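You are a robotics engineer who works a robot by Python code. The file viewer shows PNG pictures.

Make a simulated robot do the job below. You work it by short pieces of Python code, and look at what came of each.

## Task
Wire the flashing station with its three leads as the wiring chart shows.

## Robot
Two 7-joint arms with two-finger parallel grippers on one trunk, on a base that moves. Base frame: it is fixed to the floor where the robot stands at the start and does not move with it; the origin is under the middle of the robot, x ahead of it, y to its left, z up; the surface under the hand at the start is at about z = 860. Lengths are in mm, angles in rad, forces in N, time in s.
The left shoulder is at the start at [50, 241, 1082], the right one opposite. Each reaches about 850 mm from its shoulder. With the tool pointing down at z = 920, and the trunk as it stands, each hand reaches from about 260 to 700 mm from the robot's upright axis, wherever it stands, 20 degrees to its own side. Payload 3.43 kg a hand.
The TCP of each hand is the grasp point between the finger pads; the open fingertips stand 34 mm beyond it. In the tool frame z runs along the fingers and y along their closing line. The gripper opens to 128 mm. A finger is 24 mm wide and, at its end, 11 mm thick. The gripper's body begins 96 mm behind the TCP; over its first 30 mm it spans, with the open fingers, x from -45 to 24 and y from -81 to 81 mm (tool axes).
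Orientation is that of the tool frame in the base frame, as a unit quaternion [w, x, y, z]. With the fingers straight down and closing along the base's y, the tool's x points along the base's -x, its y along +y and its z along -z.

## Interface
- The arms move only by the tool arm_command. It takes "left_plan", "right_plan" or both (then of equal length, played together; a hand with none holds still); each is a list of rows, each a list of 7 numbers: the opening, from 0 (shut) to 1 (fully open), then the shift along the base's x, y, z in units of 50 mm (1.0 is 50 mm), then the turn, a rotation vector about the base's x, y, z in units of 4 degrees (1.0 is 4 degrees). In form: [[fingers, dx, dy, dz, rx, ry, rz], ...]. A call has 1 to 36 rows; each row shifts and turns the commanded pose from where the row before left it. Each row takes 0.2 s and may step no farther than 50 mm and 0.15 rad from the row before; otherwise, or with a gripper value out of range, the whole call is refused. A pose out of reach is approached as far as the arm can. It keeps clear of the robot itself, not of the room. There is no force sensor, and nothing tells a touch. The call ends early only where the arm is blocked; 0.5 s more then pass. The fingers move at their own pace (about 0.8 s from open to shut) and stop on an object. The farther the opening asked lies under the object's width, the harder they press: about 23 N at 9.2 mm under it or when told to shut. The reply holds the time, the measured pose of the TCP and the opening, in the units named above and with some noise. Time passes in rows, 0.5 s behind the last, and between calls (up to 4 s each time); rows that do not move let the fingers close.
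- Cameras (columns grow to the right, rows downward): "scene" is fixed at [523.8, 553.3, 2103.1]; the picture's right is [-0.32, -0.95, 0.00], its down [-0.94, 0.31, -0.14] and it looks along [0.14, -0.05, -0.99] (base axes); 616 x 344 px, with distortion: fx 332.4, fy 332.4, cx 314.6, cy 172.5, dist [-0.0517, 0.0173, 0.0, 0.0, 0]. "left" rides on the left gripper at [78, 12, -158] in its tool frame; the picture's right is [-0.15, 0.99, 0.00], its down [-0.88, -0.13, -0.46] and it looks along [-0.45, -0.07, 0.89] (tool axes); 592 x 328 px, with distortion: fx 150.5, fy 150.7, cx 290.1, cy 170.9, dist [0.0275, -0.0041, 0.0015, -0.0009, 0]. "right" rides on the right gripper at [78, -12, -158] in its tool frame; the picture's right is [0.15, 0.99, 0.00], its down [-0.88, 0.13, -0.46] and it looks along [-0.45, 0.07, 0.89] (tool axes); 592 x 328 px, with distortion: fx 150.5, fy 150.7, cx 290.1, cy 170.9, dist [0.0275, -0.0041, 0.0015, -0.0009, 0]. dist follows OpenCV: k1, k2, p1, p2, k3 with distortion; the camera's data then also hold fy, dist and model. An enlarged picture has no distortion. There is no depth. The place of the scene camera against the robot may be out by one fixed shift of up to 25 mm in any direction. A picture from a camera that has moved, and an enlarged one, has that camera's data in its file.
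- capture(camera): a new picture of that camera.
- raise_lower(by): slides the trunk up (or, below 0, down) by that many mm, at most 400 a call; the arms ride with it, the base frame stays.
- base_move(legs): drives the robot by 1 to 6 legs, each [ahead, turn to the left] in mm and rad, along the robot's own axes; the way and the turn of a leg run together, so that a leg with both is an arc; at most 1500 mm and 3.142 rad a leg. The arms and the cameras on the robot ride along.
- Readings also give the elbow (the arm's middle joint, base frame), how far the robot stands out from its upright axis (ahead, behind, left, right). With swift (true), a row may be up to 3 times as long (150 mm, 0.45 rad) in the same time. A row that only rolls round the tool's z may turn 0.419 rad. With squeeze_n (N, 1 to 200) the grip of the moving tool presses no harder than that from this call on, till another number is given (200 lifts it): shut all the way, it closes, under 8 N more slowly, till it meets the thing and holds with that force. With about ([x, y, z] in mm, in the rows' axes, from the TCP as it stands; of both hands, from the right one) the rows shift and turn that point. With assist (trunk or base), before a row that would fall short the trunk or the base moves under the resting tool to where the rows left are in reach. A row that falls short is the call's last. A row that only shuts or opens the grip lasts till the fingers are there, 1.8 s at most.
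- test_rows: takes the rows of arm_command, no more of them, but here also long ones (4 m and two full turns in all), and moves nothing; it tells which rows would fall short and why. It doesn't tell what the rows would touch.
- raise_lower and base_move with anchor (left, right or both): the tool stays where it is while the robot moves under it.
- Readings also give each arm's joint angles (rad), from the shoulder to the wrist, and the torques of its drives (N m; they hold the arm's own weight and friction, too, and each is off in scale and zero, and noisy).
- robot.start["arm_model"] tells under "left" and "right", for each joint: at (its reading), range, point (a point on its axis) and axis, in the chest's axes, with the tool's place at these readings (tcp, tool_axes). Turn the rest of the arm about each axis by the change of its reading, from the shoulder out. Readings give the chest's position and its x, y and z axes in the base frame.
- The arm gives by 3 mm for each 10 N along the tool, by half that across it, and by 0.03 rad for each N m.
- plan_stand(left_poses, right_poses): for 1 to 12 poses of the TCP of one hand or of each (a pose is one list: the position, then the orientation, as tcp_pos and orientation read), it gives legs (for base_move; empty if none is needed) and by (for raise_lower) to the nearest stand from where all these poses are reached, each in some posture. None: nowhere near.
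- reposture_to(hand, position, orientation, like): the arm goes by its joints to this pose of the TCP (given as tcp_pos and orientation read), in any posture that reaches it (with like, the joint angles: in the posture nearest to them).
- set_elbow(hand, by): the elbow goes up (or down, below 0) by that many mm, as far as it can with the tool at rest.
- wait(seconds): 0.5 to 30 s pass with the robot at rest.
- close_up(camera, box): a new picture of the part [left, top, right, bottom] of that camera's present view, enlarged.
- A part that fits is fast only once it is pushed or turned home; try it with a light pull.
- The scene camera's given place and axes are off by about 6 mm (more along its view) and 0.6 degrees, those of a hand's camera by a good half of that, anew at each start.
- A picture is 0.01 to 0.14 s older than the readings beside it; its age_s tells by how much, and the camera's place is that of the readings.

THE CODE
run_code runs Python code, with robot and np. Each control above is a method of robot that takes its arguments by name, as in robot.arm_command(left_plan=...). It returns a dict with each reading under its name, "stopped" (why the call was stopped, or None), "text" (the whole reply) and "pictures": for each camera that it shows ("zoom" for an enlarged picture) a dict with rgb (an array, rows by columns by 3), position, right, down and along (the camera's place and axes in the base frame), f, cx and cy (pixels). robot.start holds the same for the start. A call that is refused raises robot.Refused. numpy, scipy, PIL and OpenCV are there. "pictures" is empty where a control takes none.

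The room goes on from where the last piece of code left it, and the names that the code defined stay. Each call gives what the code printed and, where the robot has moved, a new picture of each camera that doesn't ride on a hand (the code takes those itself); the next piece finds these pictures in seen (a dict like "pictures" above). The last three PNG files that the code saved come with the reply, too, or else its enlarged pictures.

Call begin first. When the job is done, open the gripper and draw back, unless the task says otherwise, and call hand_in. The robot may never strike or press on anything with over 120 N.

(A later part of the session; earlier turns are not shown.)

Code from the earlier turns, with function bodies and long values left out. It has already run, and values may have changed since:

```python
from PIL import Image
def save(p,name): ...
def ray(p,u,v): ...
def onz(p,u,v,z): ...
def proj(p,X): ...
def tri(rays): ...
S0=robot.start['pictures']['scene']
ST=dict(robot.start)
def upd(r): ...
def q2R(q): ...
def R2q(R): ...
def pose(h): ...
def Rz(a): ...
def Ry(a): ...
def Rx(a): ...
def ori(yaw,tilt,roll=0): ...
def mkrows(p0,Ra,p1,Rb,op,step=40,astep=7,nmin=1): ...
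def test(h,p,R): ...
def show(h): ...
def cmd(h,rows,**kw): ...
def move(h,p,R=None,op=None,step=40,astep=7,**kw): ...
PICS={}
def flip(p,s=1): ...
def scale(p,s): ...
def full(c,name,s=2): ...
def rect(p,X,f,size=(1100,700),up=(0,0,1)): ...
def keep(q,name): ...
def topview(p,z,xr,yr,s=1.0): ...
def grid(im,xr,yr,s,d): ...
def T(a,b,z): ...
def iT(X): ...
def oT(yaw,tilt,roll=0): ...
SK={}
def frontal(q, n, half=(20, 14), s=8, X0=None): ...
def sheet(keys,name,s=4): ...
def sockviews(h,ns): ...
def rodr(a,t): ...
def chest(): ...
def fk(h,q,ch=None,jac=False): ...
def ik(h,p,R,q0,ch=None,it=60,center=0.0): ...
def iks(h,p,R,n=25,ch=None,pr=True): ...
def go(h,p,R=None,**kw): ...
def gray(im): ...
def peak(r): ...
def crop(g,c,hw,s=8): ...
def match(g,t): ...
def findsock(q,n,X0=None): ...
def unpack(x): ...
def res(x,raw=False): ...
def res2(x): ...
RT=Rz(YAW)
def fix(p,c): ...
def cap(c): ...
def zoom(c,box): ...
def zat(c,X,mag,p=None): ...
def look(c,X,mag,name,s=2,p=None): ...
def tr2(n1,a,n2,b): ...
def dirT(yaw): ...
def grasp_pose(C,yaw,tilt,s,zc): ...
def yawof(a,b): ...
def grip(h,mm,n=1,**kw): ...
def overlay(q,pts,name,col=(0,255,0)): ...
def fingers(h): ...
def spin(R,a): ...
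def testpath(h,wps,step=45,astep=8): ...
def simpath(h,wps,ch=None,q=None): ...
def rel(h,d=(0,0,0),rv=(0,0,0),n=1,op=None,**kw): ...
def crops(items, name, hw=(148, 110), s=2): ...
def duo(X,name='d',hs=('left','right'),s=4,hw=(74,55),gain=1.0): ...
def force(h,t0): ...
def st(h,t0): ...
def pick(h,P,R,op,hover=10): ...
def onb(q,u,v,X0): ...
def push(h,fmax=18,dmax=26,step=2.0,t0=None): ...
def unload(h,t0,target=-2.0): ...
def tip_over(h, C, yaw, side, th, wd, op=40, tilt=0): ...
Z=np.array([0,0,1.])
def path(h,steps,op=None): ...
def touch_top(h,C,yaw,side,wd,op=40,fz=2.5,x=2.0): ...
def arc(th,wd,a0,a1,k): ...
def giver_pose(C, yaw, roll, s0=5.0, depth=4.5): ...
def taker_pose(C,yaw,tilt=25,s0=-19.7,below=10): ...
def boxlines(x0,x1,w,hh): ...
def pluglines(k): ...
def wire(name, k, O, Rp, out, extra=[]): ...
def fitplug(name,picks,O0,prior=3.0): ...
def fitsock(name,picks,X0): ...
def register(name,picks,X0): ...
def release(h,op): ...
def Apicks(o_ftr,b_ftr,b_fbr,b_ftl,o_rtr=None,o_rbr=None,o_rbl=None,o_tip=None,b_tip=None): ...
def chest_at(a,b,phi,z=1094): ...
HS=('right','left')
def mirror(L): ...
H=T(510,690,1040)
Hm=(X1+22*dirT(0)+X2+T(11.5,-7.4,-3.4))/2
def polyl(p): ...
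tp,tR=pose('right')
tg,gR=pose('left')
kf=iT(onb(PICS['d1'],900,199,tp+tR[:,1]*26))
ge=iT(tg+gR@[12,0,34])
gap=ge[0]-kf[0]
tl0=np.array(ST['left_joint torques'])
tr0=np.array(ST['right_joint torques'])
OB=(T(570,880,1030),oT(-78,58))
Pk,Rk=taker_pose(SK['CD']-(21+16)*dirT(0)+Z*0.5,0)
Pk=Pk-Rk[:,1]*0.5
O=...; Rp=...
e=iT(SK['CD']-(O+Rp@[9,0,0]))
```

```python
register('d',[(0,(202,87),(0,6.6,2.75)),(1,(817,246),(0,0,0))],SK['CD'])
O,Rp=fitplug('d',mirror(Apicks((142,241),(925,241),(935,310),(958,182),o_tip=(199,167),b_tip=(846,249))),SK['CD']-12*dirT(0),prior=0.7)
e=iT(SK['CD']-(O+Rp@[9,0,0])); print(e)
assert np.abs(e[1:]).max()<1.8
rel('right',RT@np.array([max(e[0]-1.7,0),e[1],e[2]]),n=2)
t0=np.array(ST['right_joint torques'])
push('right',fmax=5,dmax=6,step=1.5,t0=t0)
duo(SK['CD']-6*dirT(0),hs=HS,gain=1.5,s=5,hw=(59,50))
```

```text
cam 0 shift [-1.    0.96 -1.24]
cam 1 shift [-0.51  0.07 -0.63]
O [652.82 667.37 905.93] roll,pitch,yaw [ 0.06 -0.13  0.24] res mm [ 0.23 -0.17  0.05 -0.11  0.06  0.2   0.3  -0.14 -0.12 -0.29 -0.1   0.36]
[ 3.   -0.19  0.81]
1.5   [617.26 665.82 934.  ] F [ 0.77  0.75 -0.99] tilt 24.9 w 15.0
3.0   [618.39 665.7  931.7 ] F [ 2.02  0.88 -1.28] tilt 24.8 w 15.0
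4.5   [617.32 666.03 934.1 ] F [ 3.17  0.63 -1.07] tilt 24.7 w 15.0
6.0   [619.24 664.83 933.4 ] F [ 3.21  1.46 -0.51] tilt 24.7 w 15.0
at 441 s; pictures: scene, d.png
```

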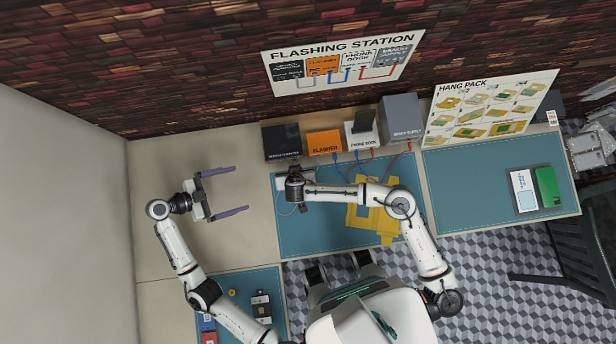

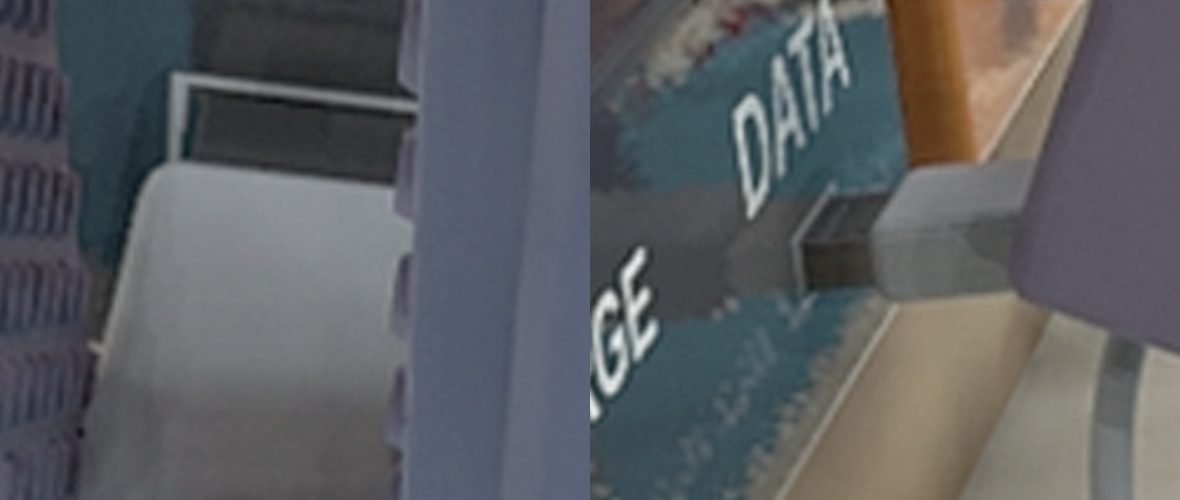

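```python
push('right',fmax=18,dmax=20,step=2,t0=t0)
duo(SK['CD']-8*dirT(0),hs=HS,gain=1.5,s=4,hw=(74,60))
```

```text
2   [620.6  667.08 933.  ] F [ 6.59  3.11 -1.54] tilt 24.6 w 15.0
4   [620.88 667.22 933.1 ] F [ 7.45  3.34 -1.42] tilt 24.5 w 15.0
6   [622.55 666.28 933.9 ] F [10.57  3.63 -1.89] tilt 24.1 w 15.0
8   [624.66 667.03 933.6 ] F [ 9.18  2.99 -2.22] tilt 24.2 w 15.0
10   [624.77 666.95 933.6 ] F [10.31  2.19 -0.96] tilt 24.2 w 15.0
12   [626.39 667.62 933.7 ] F [12.43  2.97 -2.96] tilt 24.2 w 15.0
14   [626.65 667.86 934.  ] F [17.8   5.66 -3.5 ] tilt 23.9 w 15.0
16   [626.83 667.99 934.2 ] F [21.    6.1  -2.28] tilt 23.5 w 15.0
at 446 s; pictures: scene, d.png
```

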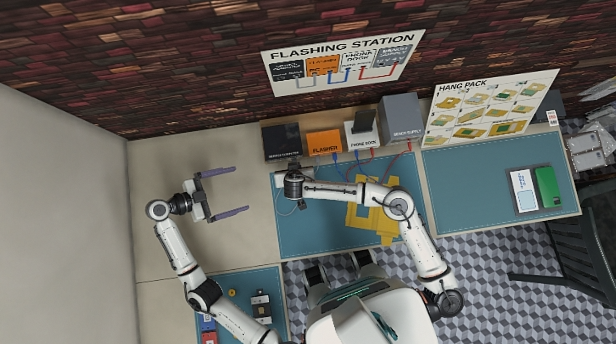

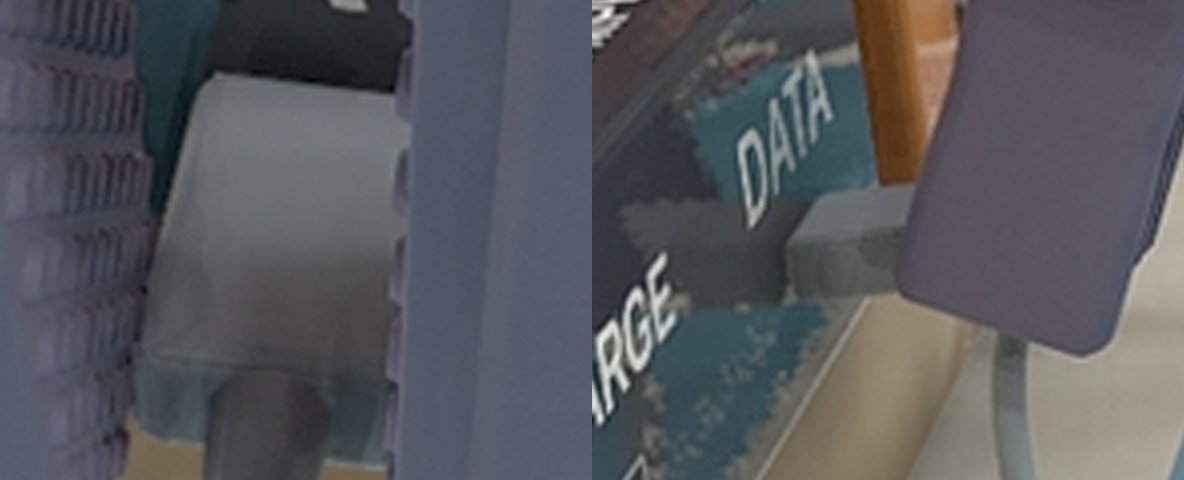

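```python
unload('right',t0); release('right',32)
go('right',T(520,500,1090),oT(0,35),op=1.0)
go('left',T(610,830,1050),oT(-85,50)); show('left')
def strip(h,name,ns=('CD','FPC','FPH','DD','DP','S4')):
    ims=[]
    for n_ in ns:
        X=SK[n_]-12*dirT(0); q=zat(h,X,6); dist=np.linalg.norm(X-q['position'])
        r_=rect(q,X,dist*5.5,size=(390,260)); ims.append((255*(r_['rgb']/255.)**(1/1.2)).astype(np.uint8))
    Image.fromarray(np.vstack([np.hstack(ims[:3]),np.hstack(ims[3:])])).save(name+'.png')
strip('left','sl'); strip('right','sr')
look('right',T(600,470,900),1.3,'r1')
```

```text
[626.49 667.63 933.5 ] F [ 5.64 -0.97  0.87] tilt 24.5 w 15.0
   [626.39 667.62 933.5 ] F [ 3.67 -1.65  0.97] tilt 24.5 w 15.0
   [626.39 667.62 933.4 ] F [ 2.2  -1.97  1.08] tilt 24.7 w 15.0
   [626.27 667.7  933.3 ] F [ 0.56 -2.4   1.24] tilt 24.7 w 15.0
   [626.27 667.7  933.2 ] F [-0.77 -3.2   1.34] tilt 24.9 w 15.0
   [625.98 665.12 933.2 ] F [-2.68 -3.76  1.29] tilt 25.0 w 15.0
   right at [ 594.   409.  1089.3] err [ 0.1 -0.5 -0.7] rot err deg [ 0.2  0.1 -0. ]
   left at [ 734.6  720.4 1049.4] err [-1.3 -0.3 -0.6] rot err deg [-0.  -0.  -0.2]
left tcp [ 734.6  720.4 1049.4] z [-0.059, -0.764, -0.643] y [0.997, -0.078, 0.0] w 128.0 q [1.52, 0.41, -0.81, 0.52, 1.8, -1.87, -1.43] elb [459.8, 862.9, 1128.2]
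at 455 s; pictures: scene, sl.png, sr.png, r1.png
```

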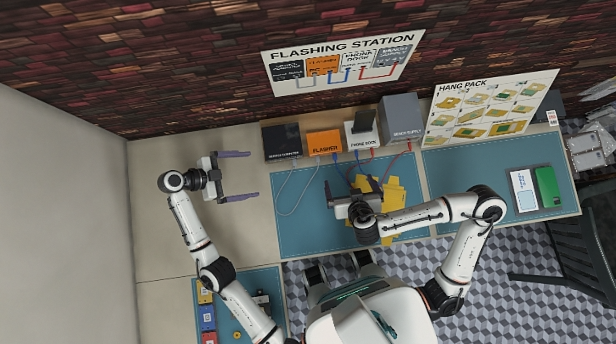

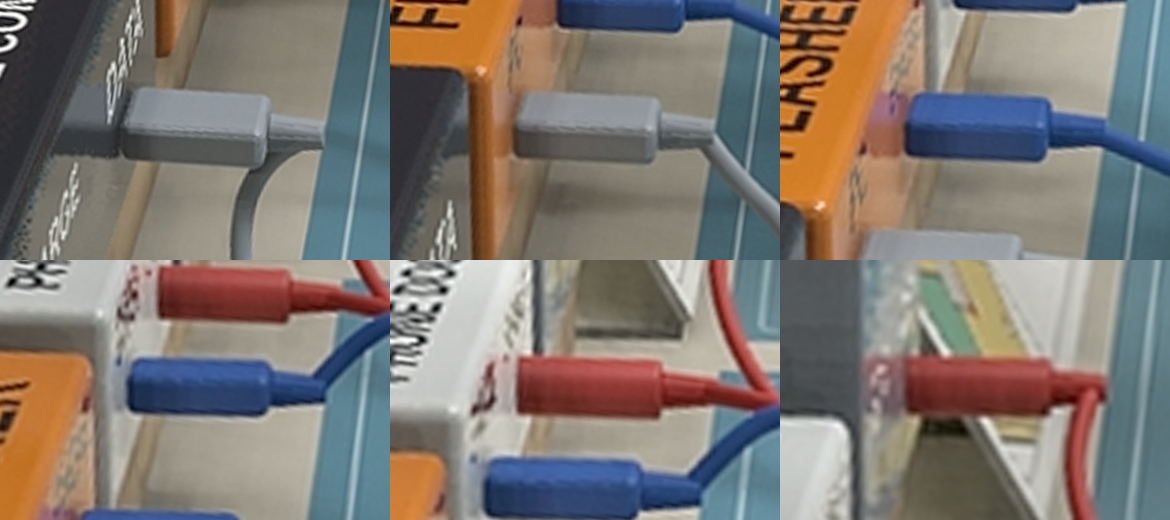

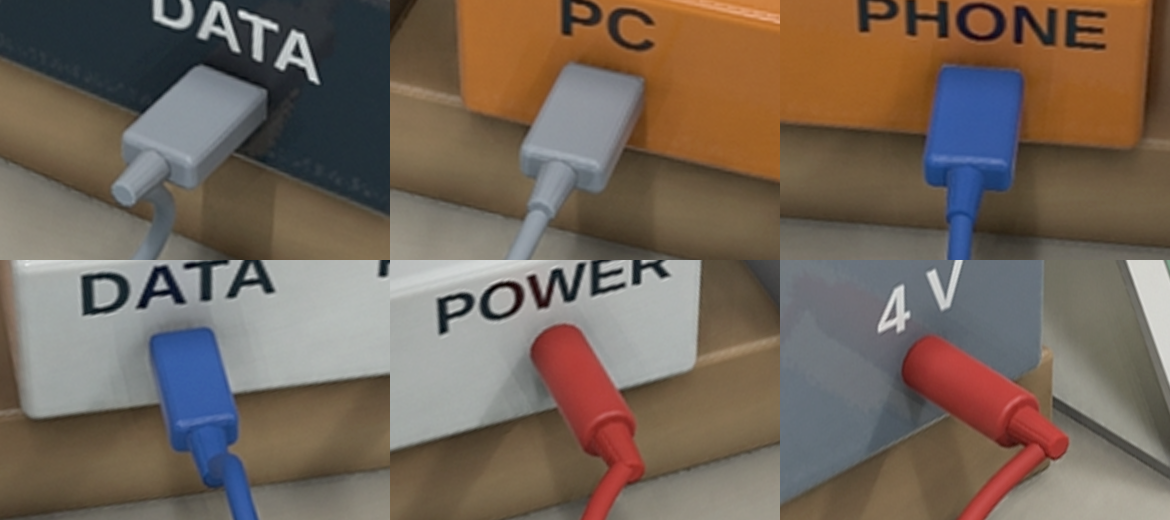

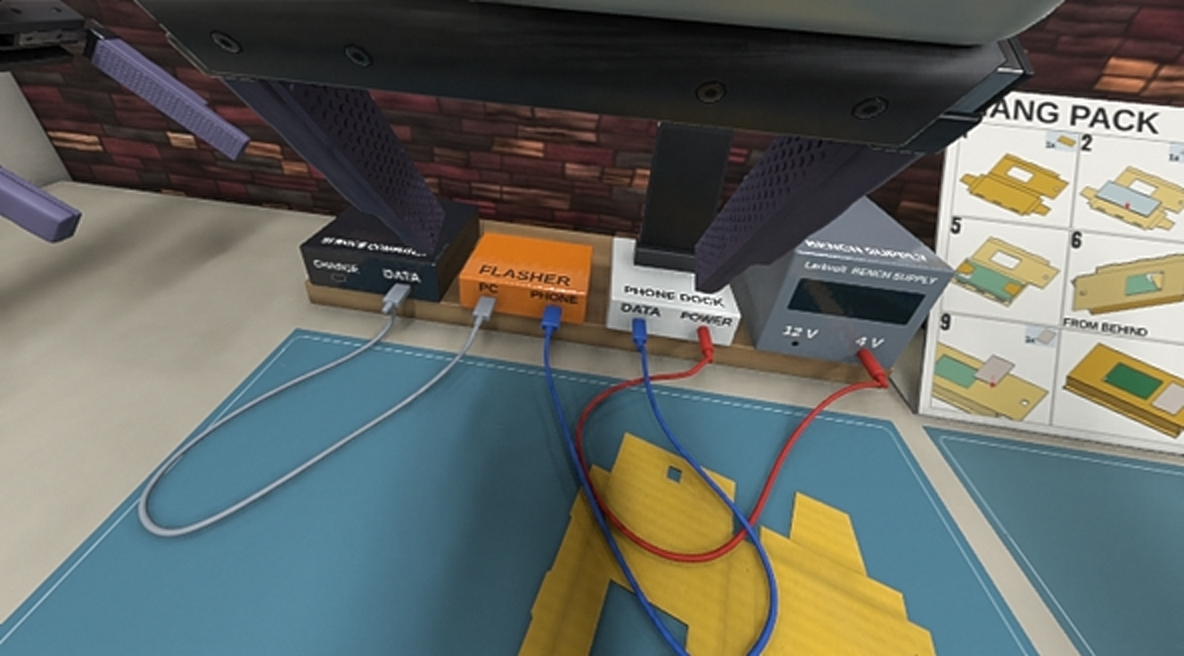

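```python
go('left',T(480,860,1130),oT(-40,30))
go('left',T(400,860,1170),oT(-10,20))
go('right',T(430,330,1170),oT(0,25))
upd(robot.wait(seconds=10))
strip('right','sr')
S1=cap('scene')
a=scale(S0,2)['rgb'][100:688,240:1232]; b=scale(S1,2)['rgb'][100:688,240:1232]
Image.fromarray(np.vstack([a,b])).save('cmp.png')
print(ST['left_gripper_width'],ST['right_gripper_width'])
```

```text
left at [ 611.4  772.7 1131.8] err [-1.1  1.4  1.8] rot err deg [-0.  -0.5  0.7]
   left at [ 534.   784.5 1169.5] err [ 0.5  0.3 -0.5] rot err deg [-0.4  0.3 -0.2]
   right at [ 479.   257.2 1171.1] err [1.4 0.9 1.1] rot err deg [-0.1 -0.3 -0.1]
128.0 127.8
at 470 s; pictures: scene, sr.png, cmp.png
```

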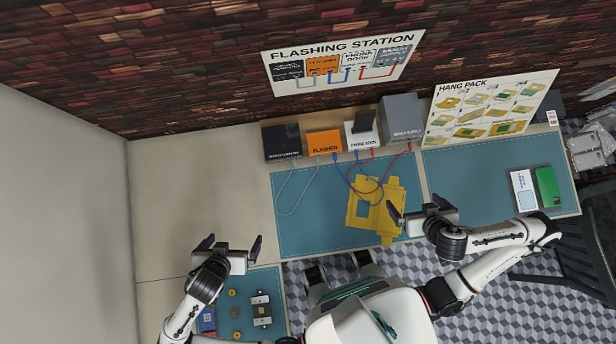

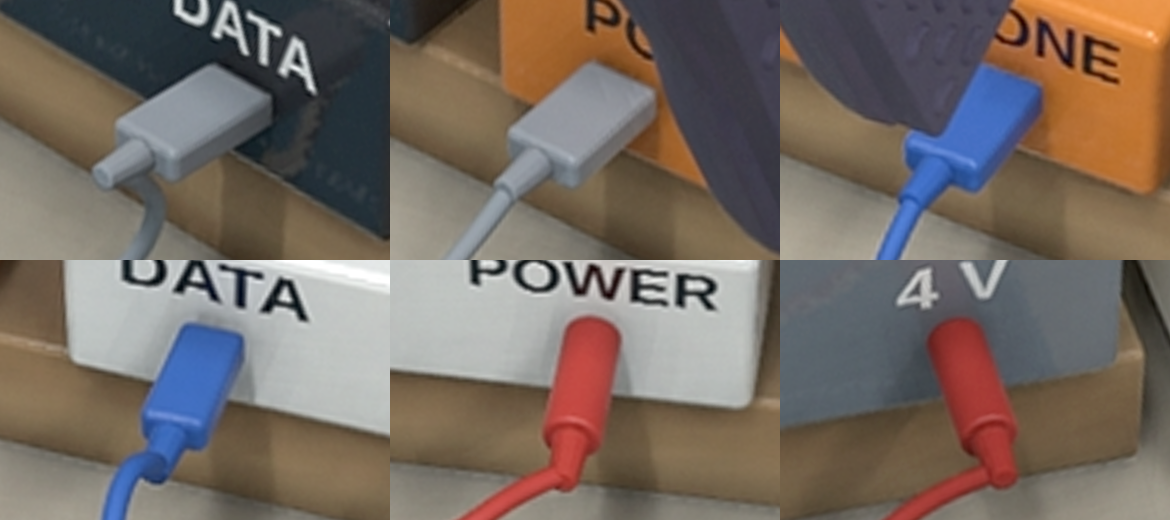

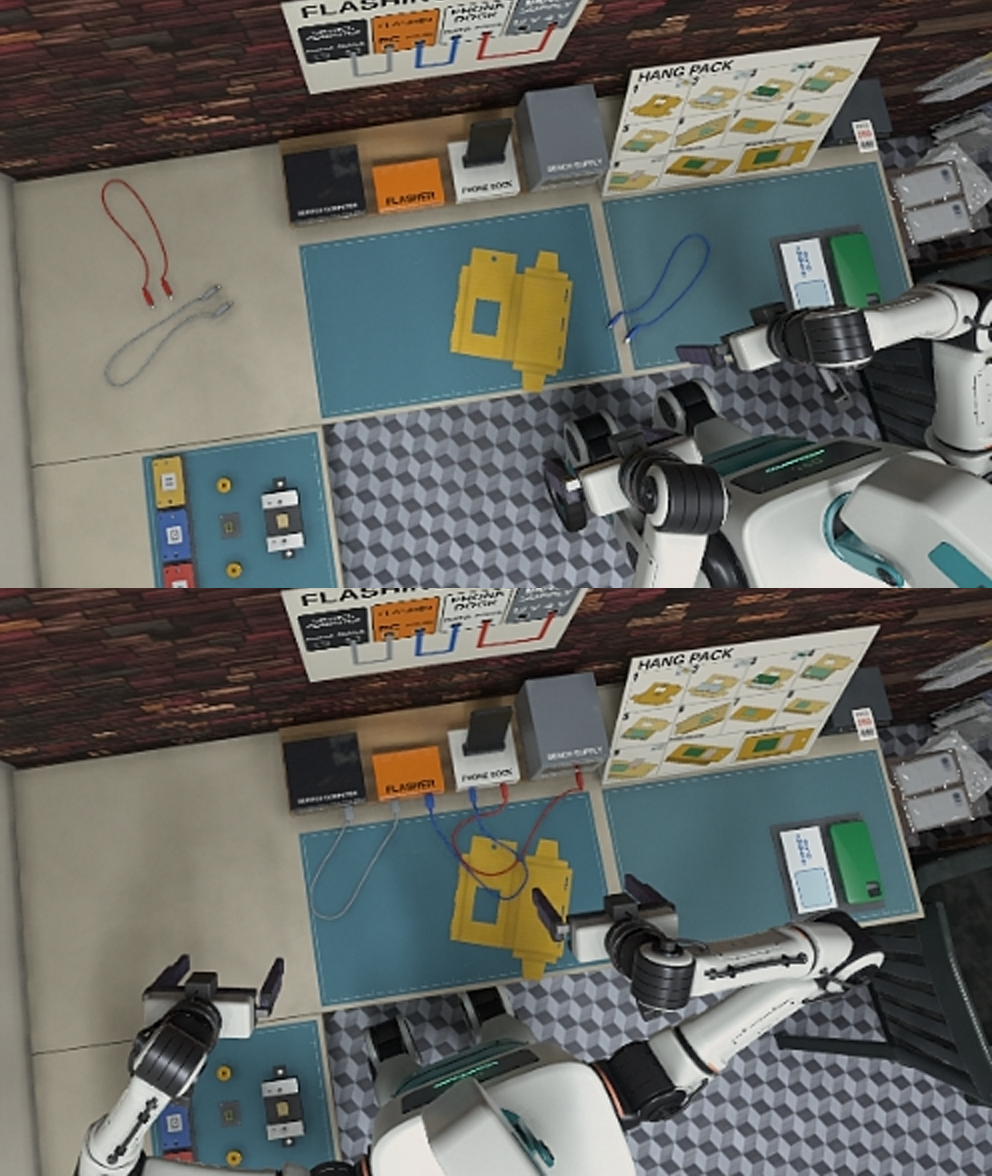

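Request:
hand_in()

```text
Handed in.
```

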